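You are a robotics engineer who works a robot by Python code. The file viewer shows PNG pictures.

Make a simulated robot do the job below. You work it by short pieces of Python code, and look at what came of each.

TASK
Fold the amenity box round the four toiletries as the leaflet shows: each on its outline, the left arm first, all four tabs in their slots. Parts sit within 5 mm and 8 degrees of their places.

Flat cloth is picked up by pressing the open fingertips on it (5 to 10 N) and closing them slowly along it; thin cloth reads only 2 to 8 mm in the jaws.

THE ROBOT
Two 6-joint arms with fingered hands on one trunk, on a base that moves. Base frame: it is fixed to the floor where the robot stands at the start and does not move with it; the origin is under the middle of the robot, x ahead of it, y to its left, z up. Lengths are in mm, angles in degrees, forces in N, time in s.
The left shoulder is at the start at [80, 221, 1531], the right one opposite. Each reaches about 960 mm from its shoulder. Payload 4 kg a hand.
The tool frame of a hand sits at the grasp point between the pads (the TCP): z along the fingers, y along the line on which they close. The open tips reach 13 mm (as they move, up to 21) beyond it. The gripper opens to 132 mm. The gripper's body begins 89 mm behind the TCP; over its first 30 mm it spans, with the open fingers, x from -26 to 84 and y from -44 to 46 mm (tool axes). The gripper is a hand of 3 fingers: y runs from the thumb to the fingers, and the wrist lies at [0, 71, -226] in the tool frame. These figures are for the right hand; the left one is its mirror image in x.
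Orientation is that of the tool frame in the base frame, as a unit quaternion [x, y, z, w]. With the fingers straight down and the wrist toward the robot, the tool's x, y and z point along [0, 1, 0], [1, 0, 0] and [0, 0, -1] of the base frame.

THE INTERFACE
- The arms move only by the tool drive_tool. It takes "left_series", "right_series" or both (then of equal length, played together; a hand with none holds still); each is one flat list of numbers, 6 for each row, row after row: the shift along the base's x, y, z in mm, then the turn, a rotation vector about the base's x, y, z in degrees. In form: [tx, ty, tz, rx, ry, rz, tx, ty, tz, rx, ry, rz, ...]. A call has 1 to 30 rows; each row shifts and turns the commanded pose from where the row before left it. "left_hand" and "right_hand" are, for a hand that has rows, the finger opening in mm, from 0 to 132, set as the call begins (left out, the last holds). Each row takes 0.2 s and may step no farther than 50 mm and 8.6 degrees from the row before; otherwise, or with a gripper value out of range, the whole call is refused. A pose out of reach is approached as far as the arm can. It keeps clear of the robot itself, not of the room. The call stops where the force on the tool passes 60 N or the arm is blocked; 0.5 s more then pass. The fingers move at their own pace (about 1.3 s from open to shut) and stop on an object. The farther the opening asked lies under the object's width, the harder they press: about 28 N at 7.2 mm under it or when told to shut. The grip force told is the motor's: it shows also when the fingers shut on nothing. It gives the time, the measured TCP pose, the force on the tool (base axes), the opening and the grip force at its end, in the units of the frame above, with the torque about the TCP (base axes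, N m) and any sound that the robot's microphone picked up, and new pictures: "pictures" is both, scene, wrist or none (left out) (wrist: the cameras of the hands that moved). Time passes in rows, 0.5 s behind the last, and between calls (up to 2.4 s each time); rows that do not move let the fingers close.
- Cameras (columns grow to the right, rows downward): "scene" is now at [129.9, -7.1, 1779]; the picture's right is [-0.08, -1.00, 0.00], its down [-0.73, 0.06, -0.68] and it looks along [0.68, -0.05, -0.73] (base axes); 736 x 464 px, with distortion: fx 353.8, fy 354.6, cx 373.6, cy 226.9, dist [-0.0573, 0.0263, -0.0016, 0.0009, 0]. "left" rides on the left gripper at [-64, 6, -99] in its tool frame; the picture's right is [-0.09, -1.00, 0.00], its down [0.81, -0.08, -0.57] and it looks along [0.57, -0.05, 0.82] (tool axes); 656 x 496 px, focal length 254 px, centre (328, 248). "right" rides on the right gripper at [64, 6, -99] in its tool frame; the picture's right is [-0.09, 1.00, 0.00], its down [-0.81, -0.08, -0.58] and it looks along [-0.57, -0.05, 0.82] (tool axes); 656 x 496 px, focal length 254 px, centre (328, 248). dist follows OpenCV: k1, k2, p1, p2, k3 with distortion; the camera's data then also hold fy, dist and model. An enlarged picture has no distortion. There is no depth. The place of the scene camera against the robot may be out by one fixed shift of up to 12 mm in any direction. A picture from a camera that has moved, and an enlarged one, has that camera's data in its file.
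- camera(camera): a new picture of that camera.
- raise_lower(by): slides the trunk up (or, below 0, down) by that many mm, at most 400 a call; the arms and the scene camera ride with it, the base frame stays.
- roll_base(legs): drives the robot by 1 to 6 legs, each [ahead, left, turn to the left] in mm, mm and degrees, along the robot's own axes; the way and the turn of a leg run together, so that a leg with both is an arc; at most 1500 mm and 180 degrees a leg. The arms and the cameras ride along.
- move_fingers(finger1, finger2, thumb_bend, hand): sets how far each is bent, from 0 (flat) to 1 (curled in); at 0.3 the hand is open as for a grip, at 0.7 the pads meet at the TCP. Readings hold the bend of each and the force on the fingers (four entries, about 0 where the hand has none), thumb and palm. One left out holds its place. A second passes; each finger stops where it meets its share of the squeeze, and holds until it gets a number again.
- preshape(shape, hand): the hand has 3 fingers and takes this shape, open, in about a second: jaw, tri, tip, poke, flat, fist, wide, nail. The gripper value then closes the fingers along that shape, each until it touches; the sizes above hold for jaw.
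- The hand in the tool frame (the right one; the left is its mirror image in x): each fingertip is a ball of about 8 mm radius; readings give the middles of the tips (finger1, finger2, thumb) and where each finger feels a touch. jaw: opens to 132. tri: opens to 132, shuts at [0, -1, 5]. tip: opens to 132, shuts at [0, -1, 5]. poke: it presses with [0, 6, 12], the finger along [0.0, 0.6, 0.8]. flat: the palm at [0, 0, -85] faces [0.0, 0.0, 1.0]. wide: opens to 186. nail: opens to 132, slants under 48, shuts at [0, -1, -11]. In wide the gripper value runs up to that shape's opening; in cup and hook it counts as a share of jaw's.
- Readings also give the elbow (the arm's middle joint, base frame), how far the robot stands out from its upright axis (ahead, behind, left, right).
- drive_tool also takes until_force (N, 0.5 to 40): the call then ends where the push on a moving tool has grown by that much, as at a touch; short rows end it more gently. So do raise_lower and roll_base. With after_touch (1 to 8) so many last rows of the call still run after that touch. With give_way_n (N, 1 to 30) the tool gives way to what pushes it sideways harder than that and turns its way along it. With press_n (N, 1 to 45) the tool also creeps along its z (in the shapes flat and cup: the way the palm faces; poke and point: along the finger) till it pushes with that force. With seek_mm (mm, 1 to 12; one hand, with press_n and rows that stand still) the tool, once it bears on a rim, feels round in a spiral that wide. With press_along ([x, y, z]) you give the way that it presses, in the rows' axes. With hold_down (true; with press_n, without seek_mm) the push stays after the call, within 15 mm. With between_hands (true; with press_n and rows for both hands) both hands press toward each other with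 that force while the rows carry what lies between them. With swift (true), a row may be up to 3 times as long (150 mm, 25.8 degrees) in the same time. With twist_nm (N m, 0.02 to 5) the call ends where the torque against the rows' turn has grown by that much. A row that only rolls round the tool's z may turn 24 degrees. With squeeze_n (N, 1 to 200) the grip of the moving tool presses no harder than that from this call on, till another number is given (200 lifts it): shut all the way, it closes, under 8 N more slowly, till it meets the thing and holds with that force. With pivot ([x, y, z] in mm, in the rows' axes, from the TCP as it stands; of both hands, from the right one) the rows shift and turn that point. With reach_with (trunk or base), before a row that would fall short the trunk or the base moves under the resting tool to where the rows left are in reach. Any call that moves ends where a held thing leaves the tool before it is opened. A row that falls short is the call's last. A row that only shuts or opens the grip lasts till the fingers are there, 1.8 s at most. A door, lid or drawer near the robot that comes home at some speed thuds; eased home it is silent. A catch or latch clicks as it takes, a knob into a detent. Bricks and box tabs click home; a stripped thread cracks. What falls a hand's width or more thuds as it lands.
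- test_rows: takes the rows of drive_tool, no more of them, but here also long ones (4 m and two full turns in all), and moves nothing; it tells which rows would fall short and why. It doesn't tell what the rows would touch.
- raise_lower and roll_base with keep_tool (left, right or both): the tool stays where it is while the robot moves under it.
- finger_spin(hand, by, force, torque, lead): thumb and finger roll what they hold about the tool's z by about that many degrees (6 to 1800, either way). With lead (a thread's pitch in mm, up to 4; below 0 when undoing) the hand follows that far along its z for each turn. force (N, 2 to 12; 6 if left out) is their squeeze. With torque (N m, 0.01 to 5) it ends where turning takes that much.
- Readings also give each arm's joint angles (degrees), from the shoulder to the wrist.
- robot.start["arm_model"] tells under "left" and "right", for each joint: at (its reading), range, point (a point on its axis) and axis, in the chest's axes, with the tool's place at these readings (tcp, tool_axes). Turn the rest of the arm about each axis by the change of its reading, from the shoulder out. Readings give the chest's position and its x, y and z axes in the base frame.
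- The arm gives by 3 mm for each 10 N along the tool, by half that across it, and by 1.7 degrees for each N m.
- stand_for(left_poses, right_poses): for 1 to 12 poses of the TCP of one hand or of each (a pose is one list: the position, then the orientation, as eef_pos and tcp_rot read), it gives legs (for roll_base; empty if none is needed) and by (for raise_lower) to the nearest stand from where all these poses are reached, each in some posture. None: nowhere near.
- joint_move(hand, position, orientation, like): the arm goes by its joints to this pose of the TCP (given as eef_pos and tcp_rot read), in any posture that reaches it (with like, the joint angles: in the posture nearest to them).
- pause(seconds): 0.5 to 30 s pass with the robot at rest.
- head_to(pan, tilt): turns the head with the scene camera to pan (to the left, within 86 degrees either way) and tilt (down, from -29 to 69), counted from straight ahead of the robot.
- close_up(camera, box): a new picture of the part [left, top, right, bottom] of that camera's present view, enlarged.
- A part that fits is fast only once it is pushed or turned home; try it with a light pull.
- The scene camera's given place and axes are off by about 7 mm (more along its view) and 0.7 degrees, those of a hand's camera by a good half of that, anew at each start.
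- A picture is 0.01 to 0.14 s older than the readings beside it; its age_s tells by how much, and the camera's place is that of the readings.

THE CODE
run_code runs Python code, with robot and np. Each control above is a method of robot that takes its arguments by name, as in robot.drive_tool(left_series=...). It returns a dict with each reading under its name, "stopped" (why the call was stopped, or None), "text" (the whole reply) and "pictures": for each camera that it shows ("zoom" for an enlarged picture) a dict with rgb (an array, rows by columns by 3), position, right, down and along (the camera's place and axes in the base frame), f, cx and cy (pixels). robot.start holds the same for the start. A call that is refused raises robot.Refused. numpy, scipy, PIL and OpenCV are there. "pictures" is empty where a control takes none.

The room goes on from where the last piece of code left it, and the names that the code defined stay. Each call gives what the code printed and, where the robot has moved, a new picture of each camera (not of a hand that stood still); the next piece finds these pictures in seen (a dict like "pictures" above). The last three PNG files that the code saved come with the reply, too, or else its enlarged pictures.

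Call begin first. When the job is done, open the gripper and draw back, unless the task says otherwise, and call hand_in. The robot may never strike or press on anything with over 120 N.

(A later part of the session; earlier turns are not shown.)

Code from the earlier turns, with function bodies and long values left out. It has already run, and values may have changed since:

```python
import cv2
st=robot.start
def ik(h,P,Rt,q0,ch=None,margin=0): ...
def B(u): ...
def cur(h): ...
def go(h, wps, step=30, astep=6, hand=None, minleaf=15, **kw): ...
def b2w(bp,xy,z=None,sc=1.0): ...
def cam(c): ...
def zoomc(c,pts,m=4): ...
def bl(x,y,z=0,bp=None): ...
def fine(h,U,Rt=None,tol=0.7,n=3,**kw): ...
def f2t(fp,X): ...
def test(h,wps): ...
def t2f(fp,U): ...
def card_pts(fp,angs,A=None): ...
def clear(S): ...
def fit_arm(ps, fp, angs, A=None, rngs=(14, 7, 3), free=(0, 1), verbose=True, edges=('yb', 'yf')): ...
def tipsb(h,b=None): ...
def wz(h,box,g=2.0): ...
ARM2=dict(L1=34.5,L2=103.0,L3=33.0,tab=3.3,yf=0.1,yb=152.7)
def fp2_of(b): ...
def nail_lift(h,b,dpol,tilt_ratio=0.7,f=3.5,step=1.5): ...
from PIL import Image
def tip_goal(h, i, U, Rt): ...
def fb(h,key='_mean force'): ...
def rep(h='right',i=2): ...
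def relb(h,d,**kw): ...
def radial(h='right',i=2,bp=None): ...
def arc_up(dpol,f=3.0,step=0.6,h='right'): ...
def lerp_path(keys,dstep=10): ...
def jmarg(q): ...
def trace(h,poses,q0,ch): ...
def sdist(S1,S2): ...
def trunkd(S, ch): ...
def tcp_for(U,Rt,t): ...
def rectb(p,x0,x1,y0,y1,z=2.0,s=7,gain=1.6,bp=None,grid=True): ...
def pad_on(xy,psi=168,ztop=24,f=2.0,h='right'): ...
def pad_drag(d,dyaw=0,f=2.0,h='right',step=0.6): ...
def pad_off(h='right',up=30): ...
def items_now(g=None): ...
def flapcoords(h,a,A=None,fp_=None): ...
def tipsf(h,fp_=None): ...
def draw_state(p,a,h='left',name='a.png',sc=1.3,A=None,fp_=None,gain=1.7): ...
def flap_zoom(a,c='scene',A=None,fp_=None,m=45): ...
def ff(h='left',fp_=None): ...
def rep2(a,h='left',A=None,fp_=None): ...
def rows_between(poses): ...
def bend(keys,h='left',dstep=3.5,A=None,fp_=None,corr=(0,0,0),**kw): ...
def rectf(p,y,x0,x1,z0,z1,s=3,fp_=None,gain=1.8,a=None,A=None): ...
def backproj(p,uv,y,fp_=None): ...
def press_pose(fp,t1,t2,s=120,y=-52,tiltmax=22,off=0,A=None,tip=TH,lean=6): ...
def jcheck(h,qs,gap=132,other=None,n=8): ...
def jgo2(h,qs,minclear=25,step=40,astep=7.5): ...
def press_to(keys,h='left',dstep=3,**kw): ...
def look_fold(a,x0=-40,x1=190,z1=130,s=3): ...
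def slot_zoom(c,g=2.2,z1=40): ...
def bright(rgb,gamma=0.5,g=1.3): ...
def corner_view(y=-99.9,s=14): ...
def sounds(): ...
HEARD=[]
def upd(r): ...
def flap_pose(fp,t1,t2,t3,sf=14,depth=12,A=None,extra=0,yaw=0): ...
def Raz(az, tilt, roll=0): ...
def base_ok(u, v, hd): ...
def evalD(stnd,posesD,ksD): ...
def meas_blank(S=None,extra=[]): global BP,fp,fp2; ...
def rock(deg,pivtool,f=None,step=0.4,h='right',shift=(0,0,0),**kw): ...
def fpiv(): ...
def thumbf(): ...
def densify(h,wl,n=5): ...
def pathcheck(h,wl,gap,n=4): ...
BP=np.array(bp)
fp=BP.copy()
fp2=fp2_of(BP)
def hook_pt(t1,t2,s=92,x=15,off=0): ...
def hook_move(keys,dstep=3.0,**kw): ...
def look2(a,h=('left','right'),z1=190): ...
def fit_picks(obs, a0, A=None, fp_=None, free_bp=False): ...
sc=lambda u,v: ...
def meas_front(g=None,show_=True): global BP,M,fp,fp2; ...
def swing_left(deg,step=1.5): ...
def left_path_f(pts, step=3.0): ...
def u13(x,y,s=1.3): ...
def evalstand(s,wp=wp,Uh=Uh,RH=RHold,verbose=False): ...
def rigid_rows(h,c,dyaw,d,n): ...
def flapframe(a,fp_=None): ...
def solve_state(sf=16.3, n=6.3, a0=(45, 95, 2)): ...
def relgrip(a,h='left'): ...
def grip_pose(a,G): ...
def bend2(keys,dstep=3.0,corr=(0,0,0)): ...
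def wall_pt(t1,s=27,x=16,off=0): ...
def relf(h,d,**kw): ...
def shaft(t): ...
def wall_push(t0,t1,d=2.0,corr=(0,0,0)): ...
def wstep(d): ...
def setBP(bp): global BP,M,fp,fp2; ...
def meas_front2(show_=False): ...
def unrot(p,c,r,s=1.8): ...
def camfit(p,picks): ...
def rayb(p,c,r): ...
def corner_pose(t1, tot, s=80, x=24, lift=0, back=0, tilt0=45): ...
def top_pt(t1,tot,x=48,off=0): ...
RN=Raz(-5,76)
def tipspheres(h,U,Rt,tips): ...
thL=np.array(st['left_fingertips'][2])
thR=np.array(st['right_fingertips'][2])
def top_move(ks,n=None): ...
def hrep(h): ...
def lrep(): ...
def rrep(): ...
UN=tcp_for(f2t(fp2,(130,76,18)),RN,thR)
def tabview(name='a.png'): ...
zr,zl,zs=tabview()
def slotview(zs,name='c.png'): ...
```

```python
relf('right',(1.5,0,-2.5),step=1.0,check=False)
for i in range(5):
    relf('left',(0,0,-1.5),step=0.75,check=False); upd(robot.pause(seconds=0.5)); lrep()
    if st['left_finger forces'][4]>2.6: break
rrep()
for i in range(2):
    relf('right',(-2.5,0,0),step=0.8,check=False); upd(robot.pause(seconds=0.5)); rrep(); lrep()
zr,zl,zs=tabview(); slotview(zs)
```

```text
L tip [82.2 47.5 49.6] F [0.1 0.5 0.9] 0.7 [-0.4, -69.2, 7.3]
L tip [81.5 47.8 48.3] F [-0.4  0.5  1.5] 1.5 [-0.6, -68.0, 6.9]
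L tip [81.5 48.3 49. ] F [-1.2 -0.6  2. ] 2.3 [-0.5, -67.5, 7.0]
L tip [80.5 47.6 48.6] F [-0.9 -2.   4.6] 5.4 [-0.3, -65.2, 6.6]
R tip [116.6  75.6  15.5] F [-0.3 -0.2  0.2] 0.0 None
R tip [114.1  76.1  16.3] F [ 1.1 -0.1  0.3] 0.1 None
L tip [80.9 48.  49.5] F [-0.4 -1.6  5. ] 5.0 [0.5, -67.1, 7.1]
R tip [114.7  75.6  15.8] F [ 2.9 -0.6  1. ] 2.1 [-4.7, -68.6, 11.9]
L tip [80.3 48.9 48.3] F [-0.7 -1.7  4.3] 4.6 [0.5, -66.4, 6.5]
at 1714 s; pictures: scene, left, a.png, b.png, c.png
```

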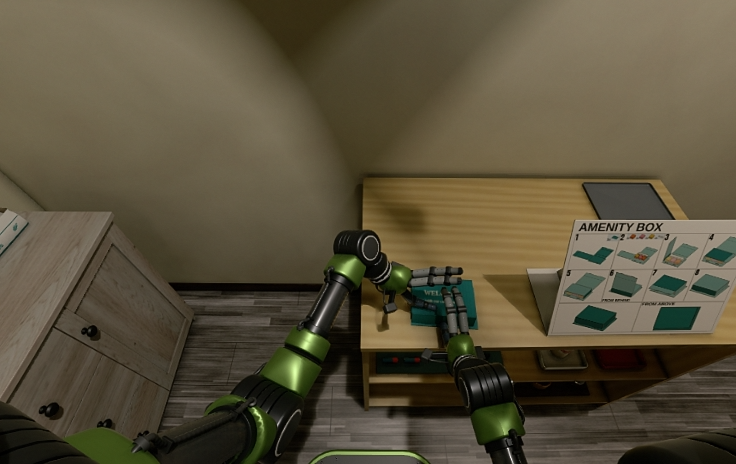

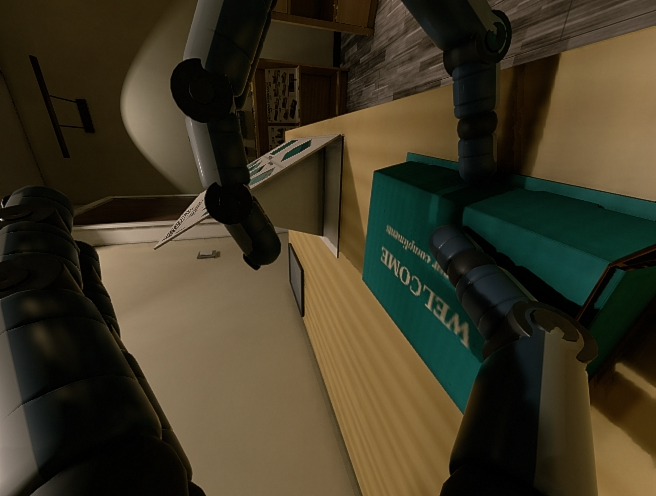

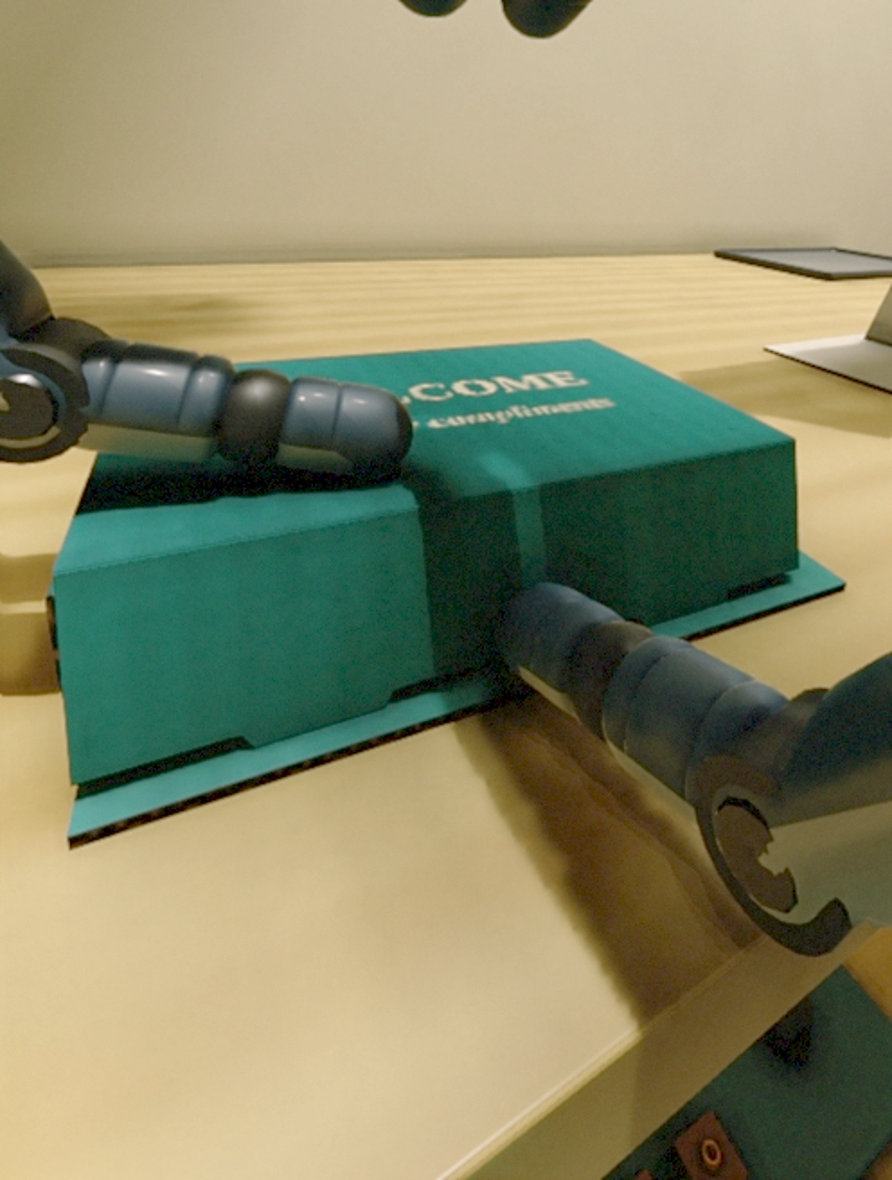

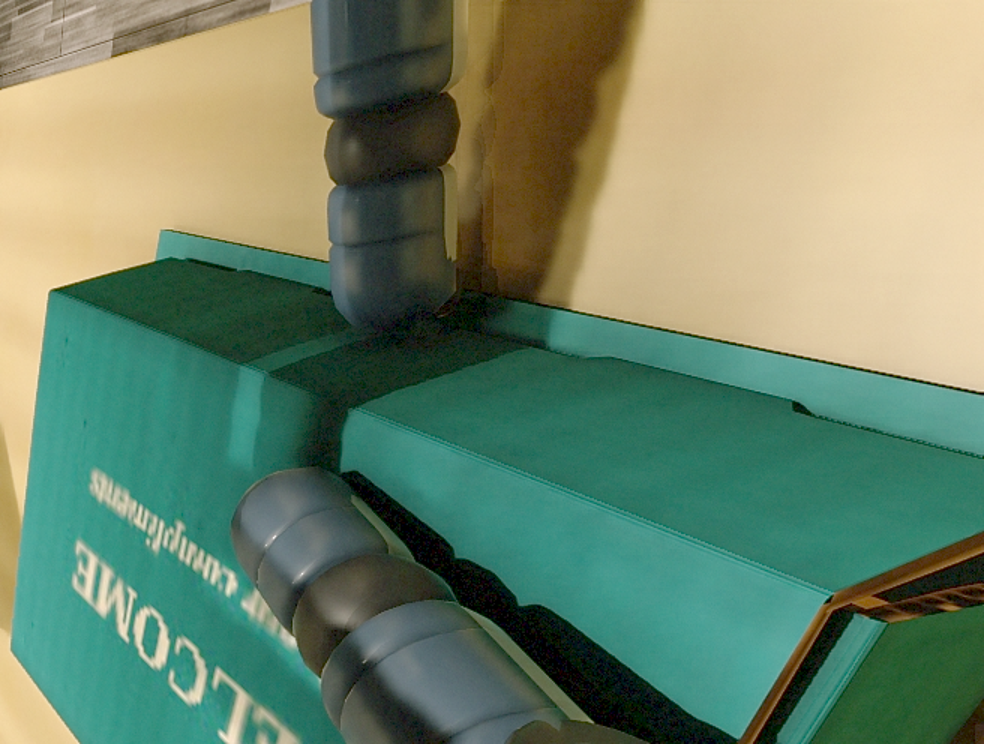

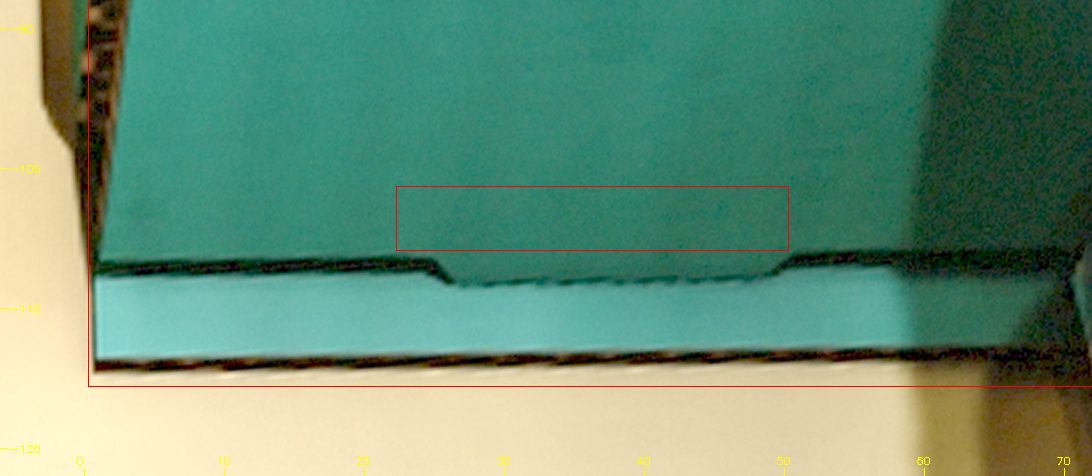

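```python
nH=len(HEARD)
for i in range(4):
    relf('right',(-1.6,0,0),step=0.8,check=False); upd(robot.pause(seconds=0.5)); rrep(); lrep()
    if len(HEARD)>nH or ff('right',fp2)[0][0]>8: break
zr,zl,zs=tabview(); slotview(zs)
```

```text
R tip [111.3  76.1  15.4] F [3.7 0.4 2.3] 4.1 [-4.9, -67.7, 11.7]
L tip [83.3 49.5 47.1] F [-1.8 -0.6  4.4] 4.1 [-0.7, -66.4, 6.9]
R tip [110.6  77.3  16.2] F [ 2.4 -0.   0.6] 2.9 [-5.4, -66.7, 12.4]
L tip [83.2 49.7 47. ] F [-1.5 -0.3  3.8] 4.1 [0.2, -65.9, 6.4]
R tip [106.4  78.   14.7] F [ 2.5 -0.   0.7] 2.7 [-5.5, -67.8, 11.9]
L tip [83.1 49.6 47.1] F [-1.5  0.   4.1] 4.1 [-0.1, -65.7, 6.3]
R tip [106.2  76.   14.1] F [2.9 0.6 0.7] 3.0 [-5.1, -66.1, 12.3]
L tip [83.2 49.8 47.1] F [-1.2 -0.4  4.3] 4.3 [0.3, -65.0, 7.0]
at 1719 s; pictures: scene, right, a.png, b.png, c.png
```

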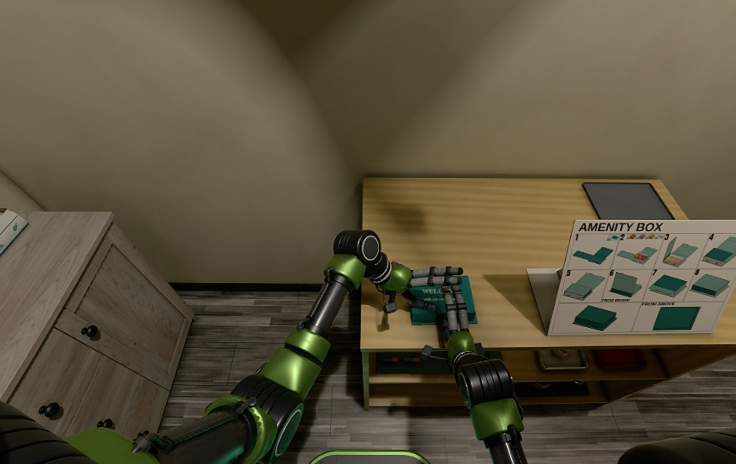

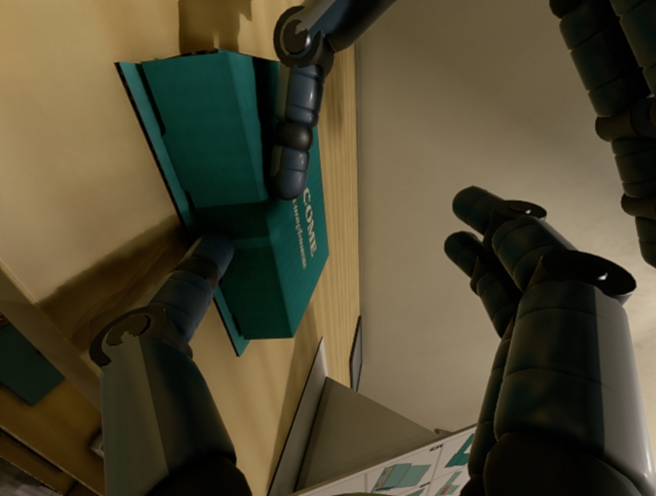

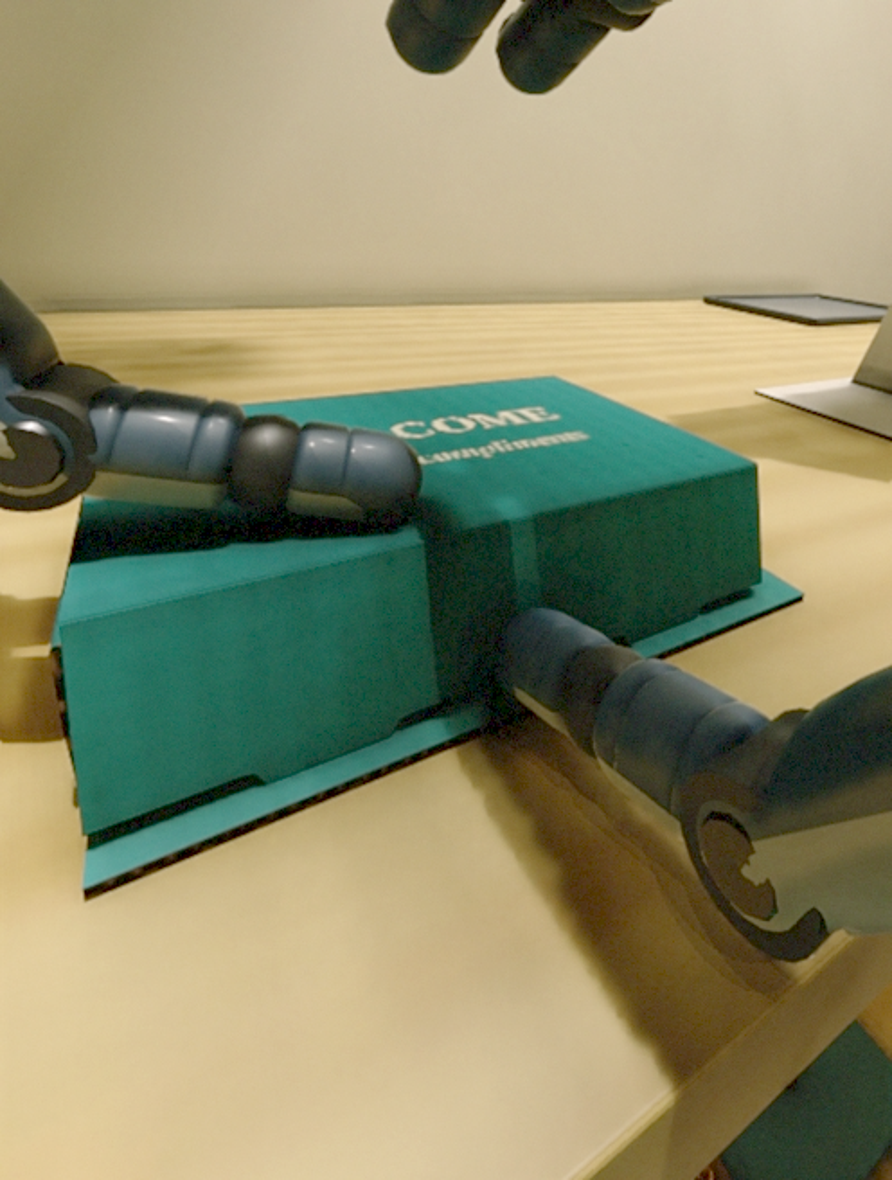

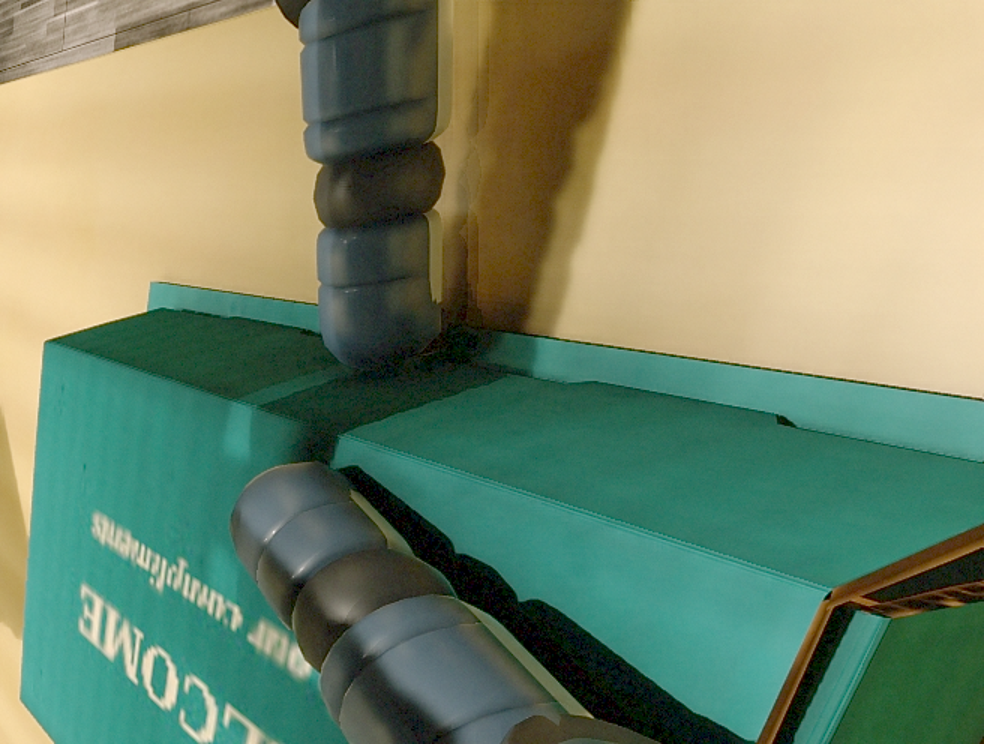

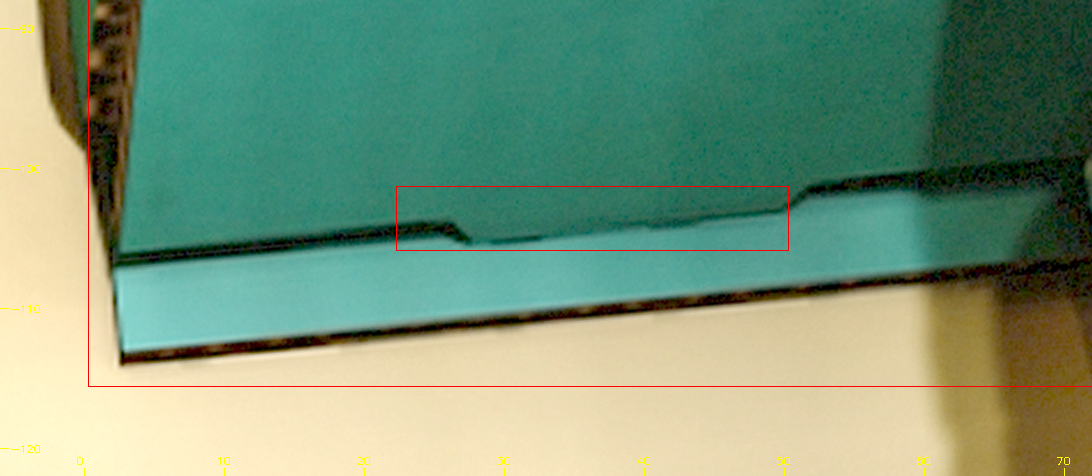

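```python
cn=bl(2.5,-113.0)[:2]; yaw=BP[2]+5.7; c_,s_=np.cos(np.radians(yaw)),np.sin(np.radians(yaw))
setBP((*(cn-np.array([c_*0.3+s_*115.6,s_*0.3-c_*115.6])),yaw)); print(BP)
relf('right',(10,0,0),step=2,check=False); upd(robot.pause(seconds=0.5)); rrep(); lrep()
xl=tipsf('left',fp2)[2][1]
UN=tcp_for(f2t(fp2,(124,xl+4,15)),RN,thR)
qR,e=ik('right',B(UN),RN,st['right_joint angles']); print(np.round(qR), test('right',[(UN,RN)]))
print(np.round([t2f(fp2,X) for X in tipspheres('right',UN,RN,[(12,60,5),(-12,60,5),(64,6,-99)])]))
print(np.round([t2f(fp2,X) for X in tipspheres('left',*cur('left'),[(12,103,-13),(-12,103,-13),(0,0,-85),(-64,6,-99)])]))
zr,zl,zs=tabview(); slotview(zs)
```

```text
[119.91 162.84   1.1 ]
R tip [124.4  75.7  15.1] F [ 0.1  0.  -0.2] 0.0 None
L tip [90.8 50.2 47. ] F [-1.3 -0.4  4.1] 4.0 [0.2, -65.9, 6.6]
[-15. -31.   0. 120.  -7. -54.  12.] (1, 'every row is in reach')
[[ 95.  40. 133.]
 [ 94.  64. 133.]
 [213.  -4. 105.]]
[[ 86.  80. 205.]
 [109.  73. 205.]
 [ 73. -18. 126.]
 [131. -46. 136.]]
at 1721 s; pictures: scene, right, a.png, b.png, c.png
```

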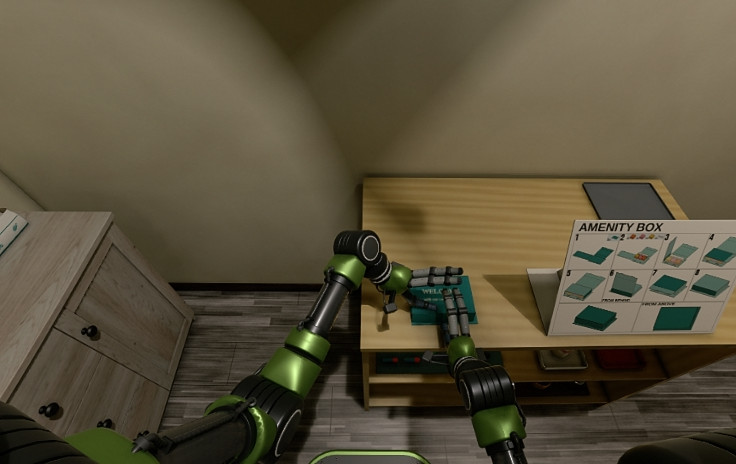

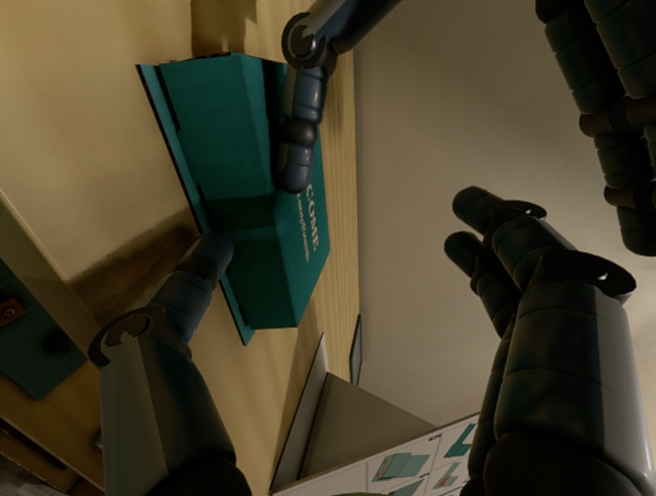

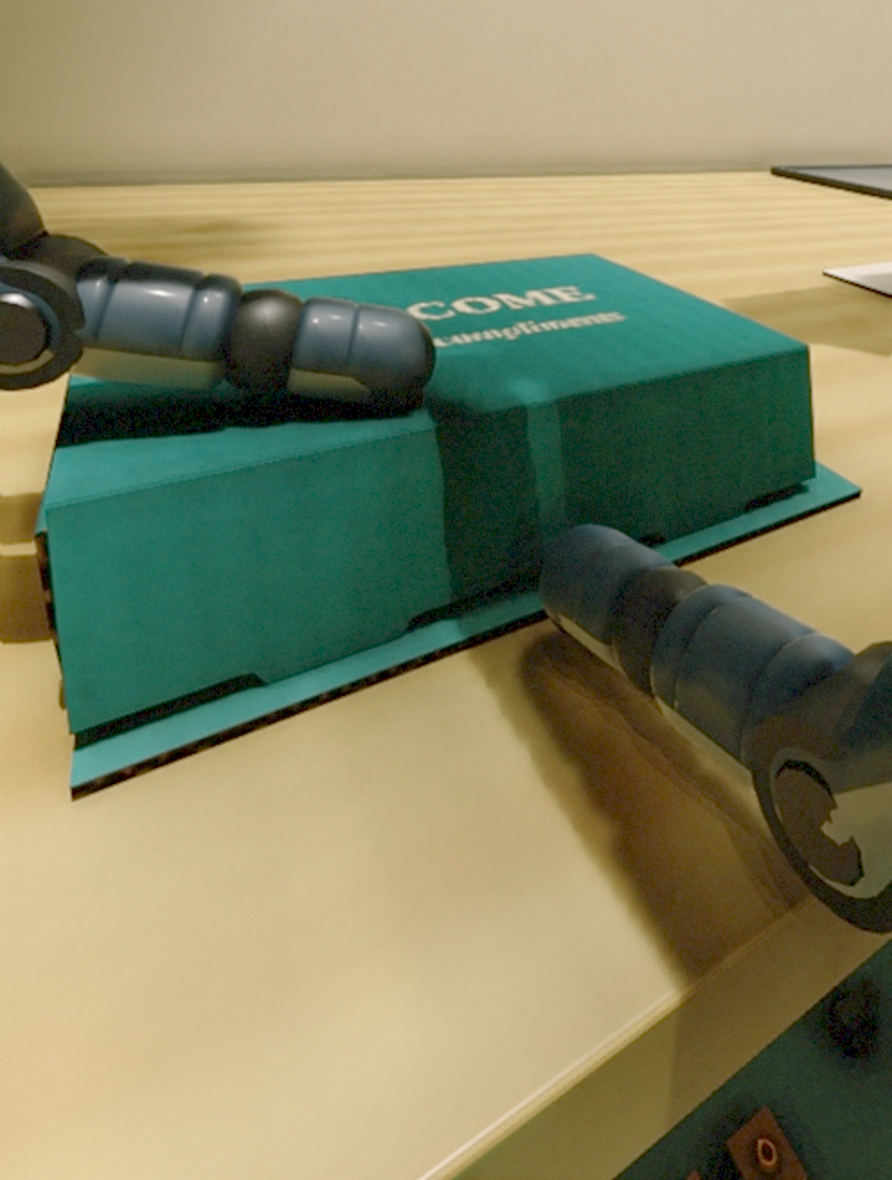

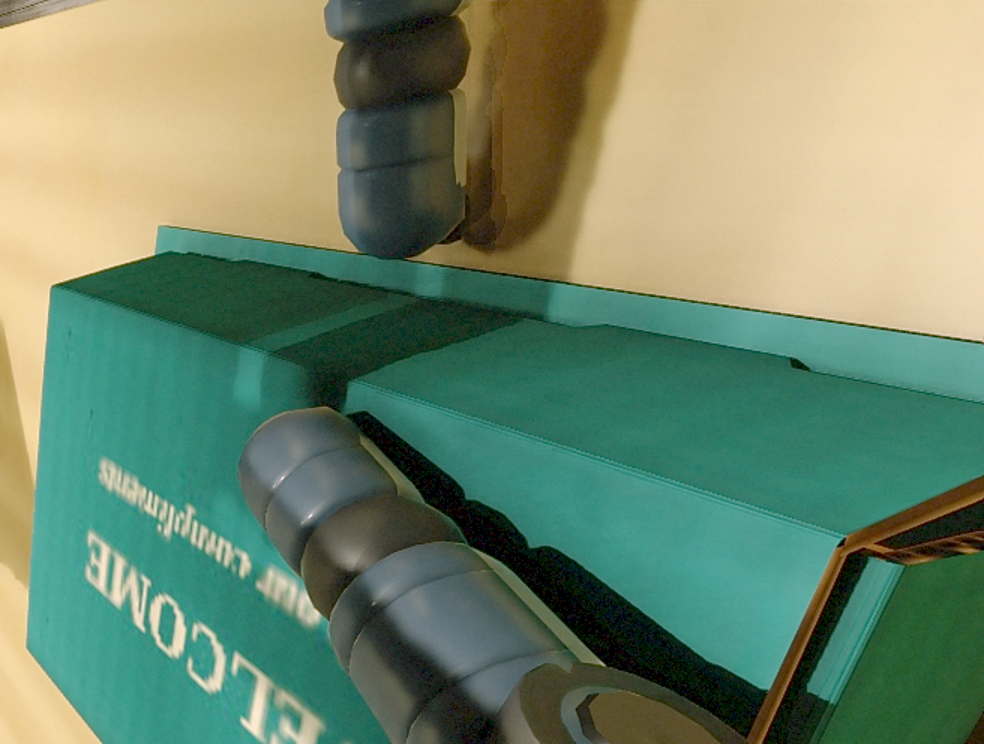

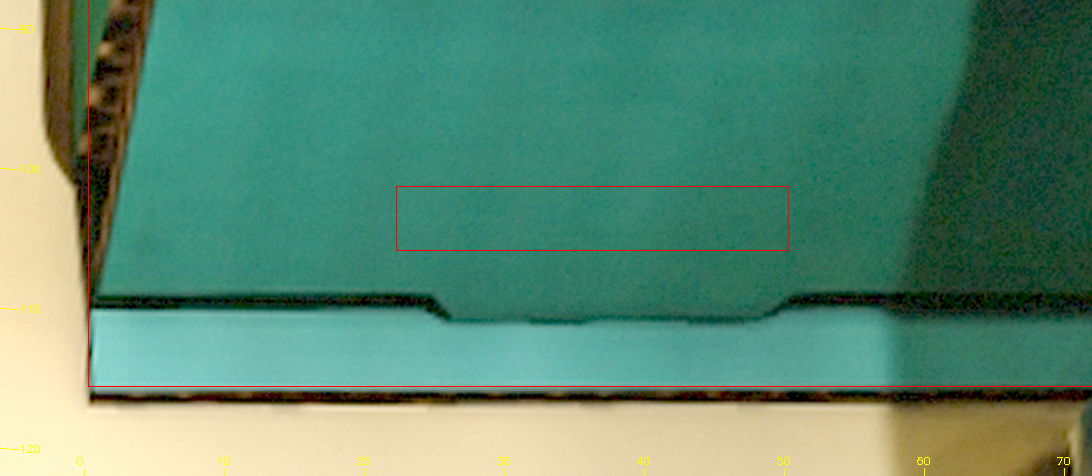

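```python
relf('right',(36,0,14),step=8)
relf('left',(0,0,8),step=1.5,check=False); relf('left',(-6,0,40),step=5); upd(robot.pause(seconds=0.5)); lrep()
RS=Raz(102,75)
U1=tcp_for(f2t(fp2,(-30,58,88)),RS,thL); U2=tcp_for(f2t(fp2,(-26,60,15)),RS,thL)
CARD=np.vstack([card_pts(fp,(90,90,90)),card_pts(fp2,(88,76,79),ARM2)])
pathcheck('left',[(U1,RS),(U2,RS)],104,n=2)
z=meas_front2(True); print(BP)
pr_=cam('right'); Image.fromarray(draw_state(pr_,(88,76,79),h=['right'],name=None,A=ARM2,fp_=fp2,sc=1.5,gain=1.8)).save('b.png')
zs=zoomc('scene',b2w(BP,[(-30,-125,0),(180,-125,0),(180,60,30),(-30,60,30)])); draw_state(zs,(88,76,79),h=['left'],name='a.png',A=ARM2,fp_=fp2);
```

```text
L tip [83.7 48.3 91.4] F [-0.2 -0.2 -0. ] 0.0 None
[186. 134. 970.] [-21.  25.   0.  73.  34. -93. -78.] m 22 {'leaf': 250, 'wall': 340, 'table': 78, 'card': 34} arm 110 tr 299
[189. 191. 968.] [-19.  35.   0.  56.  35. -87. -83.] m 28 {'leaf': 247, 'wall': 285, 'table': 76, 'card': 50} arm 148 tr 340
[190. 189. 932.] [-19.  36.   0.  49.  35. -82. -87.] m 33 {'leaf': 246, 'wall': 287, 'table': 39, 'card': 21} arm 144 tr 342
[191. 187. 895.] [-19.  38.   0.  38.  36. -75. -91.] m 36 {'leaf': 245, 'wall': 289, 'table': 3, 'card': 11} arm 148 tr 350
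True (2, 'every row is in reach')
blank [121.77, 163.73, 0.52] n 24 med 0.46
[121.77 163.73   0.52]
at 1727 s; pictures: scene, right, left, c.png, b.png, a.png
```

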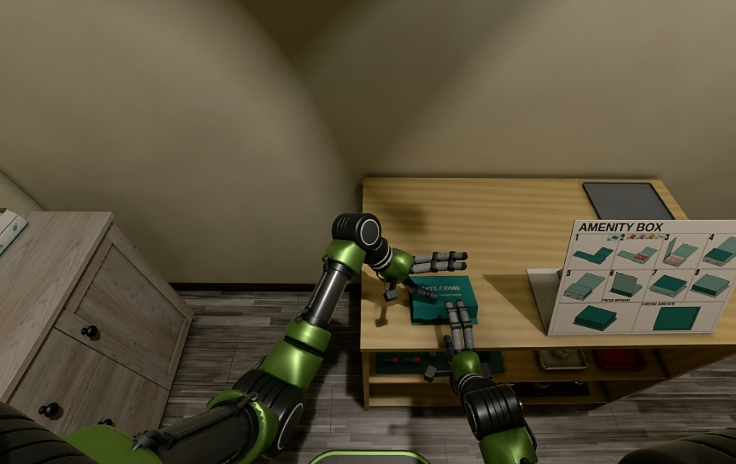

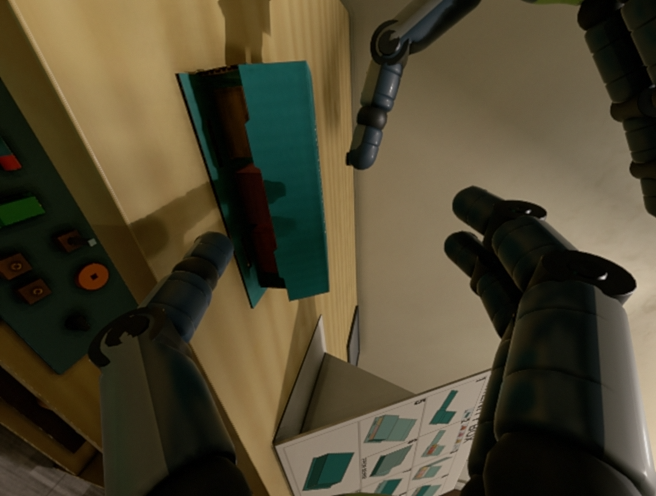

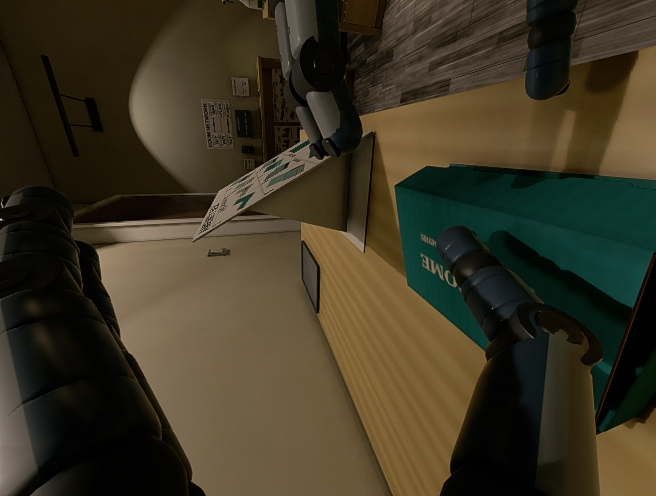

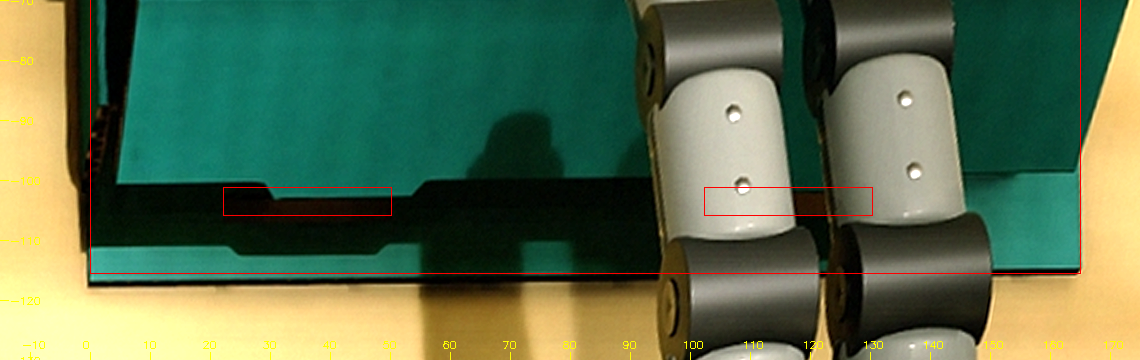

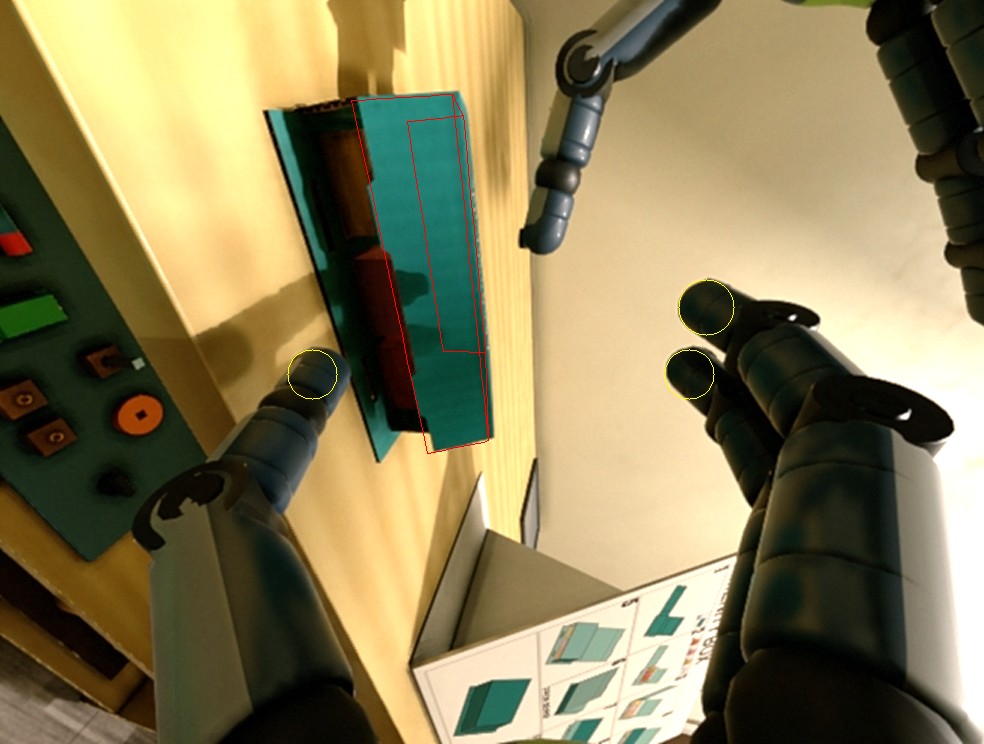

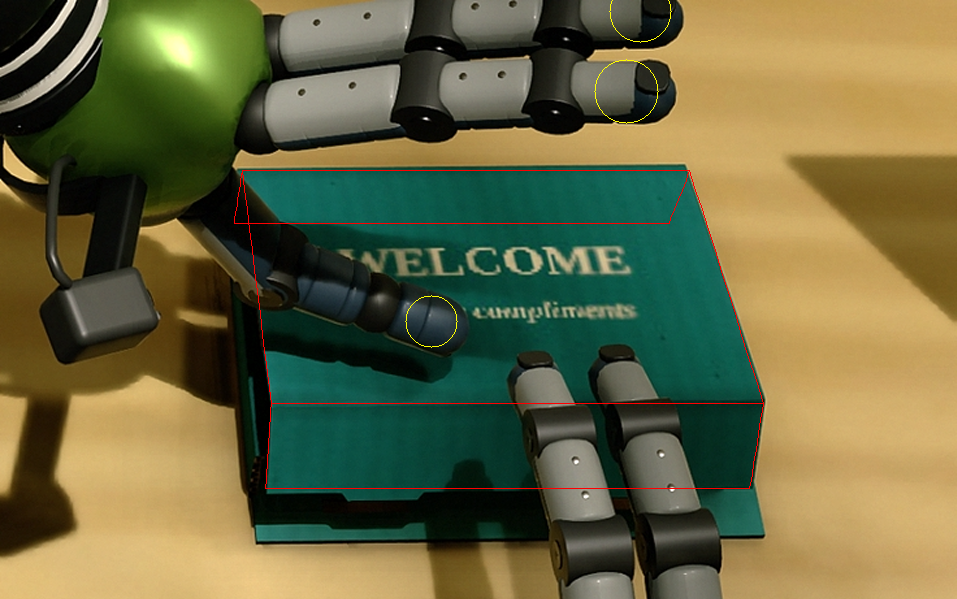

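```python
def setBP_corner(x,y,dyaw):
    cn=bl(x,y)[:2]; yaw=BP[2]+dyaw; c_,s_=np.cos(np.radians(yaw)),np.sin(np.radians(yaw))
    setBP((*(cn-np.array([c_*0.3+s_*115.6,s_*0.3-c_*115.6])),yaw)); print(BP)
setBP_corner(0.0,-116.8,0.73)
U1=tcp_for(f2t(fp2,(-30,58,88)),RS,thL); U2=tcp_for(f2t(fp2,(-24,62,15)),RS,thL)
go('left',[(U1,RS)],step=20); go('left',[(U2,RS)],step=10); fine('left',U2,RS)
relf('left',(16,0,-1),step=1.0,until_force=0.8,check=False) if False else None
upd(robot.pause(seconds=0.5)); lrep()
RC=Raz(-BP[2],44); GAP=29
thC=np.array([0,-GAP/2-9,4.0])
Ua=tcp_for(f2t(fp2,(165,66,75)),RC,thC); Ub=tcp_for(f2t(fp2,(126,66,52)),RC,thC); Uc=tcp_for(f2t(fp2,(113,66,13)),RC,thC)
CARD=np.vstack([card_pts(fp,(90,90,90)),card_pts(fp2,(88,76,79),ARM2)])
pathcheck('right',[(Ua,RC),(Ub,RC),(Uc,RC)],GAP,n=2)
```

```text
[120.01 162.5    1.25]
L tip [-25.8  63.3  13.3] F [-0.3 -0.3  0. ] 0.0 None
[193.  13. 912.] [-12. -31.   0. 131.  -3. -81.   9.] m 16 {'leaf': 241, 'wall': 555, 'table': 60, 'card': 70} arm 130 tr 232
[189.  13. 914.] [ -12.  -20.    0.  131.   -1. -107.   10.] m 8 {'leaf': 244, 'wall': 544, 'table': 75, 'card': 68} arm 119 tr 232
[189.  33. 903.] [ -11.  -18.    0.  127.   -1. -106.    9.] m 9 {'leaf': 239, 'wall': 525, 'table': 61, 'card': 48} arm 104 tr 231
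[188.  52. 891.] [ -11.  -15.    0.  123.   -1. -104.    9.] m 11 {'leaf': 234, 'wall': 505, 'table': 50, 'card': 31} arm 90 tr 231
[188.  59. 872.] [ -10.  -14.    0.  119.   -1. -101.    9.] m 14 {'leaf': 228, 'wall': 499, 'table': 30, 'card': 11} arm 87 tr 231
[188.  65. 852.] [-10. -14.   0. 116.  -1. -98.   8.] m 17 {'leaf': 222, 'wall': 492, 'table': 11, 'card': -7} arm 86 tr 231
True (5, 'every row is in reach')
at 1733 s; pictures: scene, left
```

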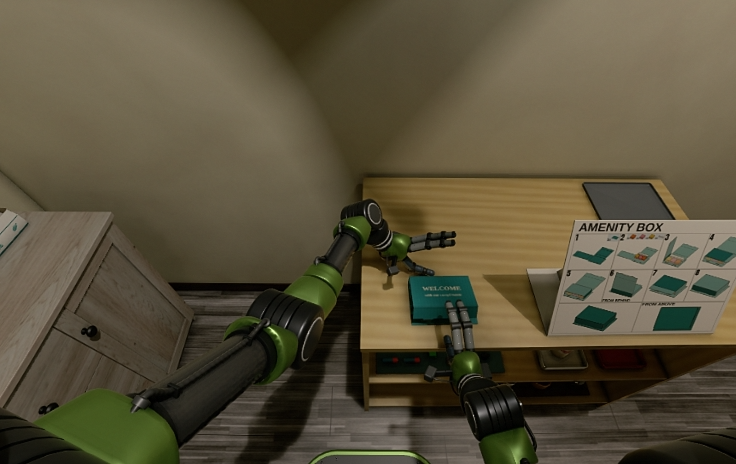

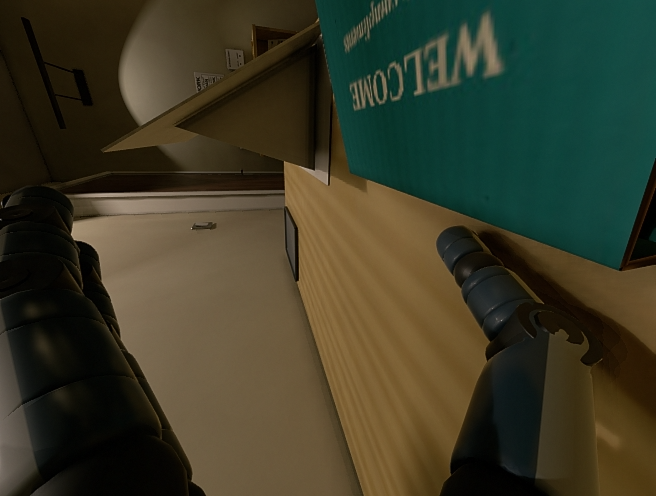

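```python
relf('left',(14,0,0),step=1.5,check=False); upd(robot.pause(seconds=0.5)); lrep()
go('right',[(Ua,RC)],step=12,hand=GAP)
go('right',[(Ub,RC)],step=8); fine('right',Ub,RC); upd(robot.pause(seconds=0.5))
def rall(): print('R tips',np.round(tipsf('right',fp2),1).tolist(),'F',np.round(ff('right',fp2)[0],1),st['right_finger forces'])
rall()
zr,zl,zs=tabview(); slotview(zs)
```

```text
L tip [-12.7  62.2  11.9] F [-0.1  0.3 -0.3] 0.3 None
R tips [[92.8, 55.6, 81.9], [93.1, 80.1, 81.4], [126.6, 67.4, 51.5]] F [-0.3  0.   0.1] [0.0, 0.0, 0.0, 0.1, 0.1, 0.0]
at 1742 s; pictures: scene, right, left, a.png, b.png, c.png
```

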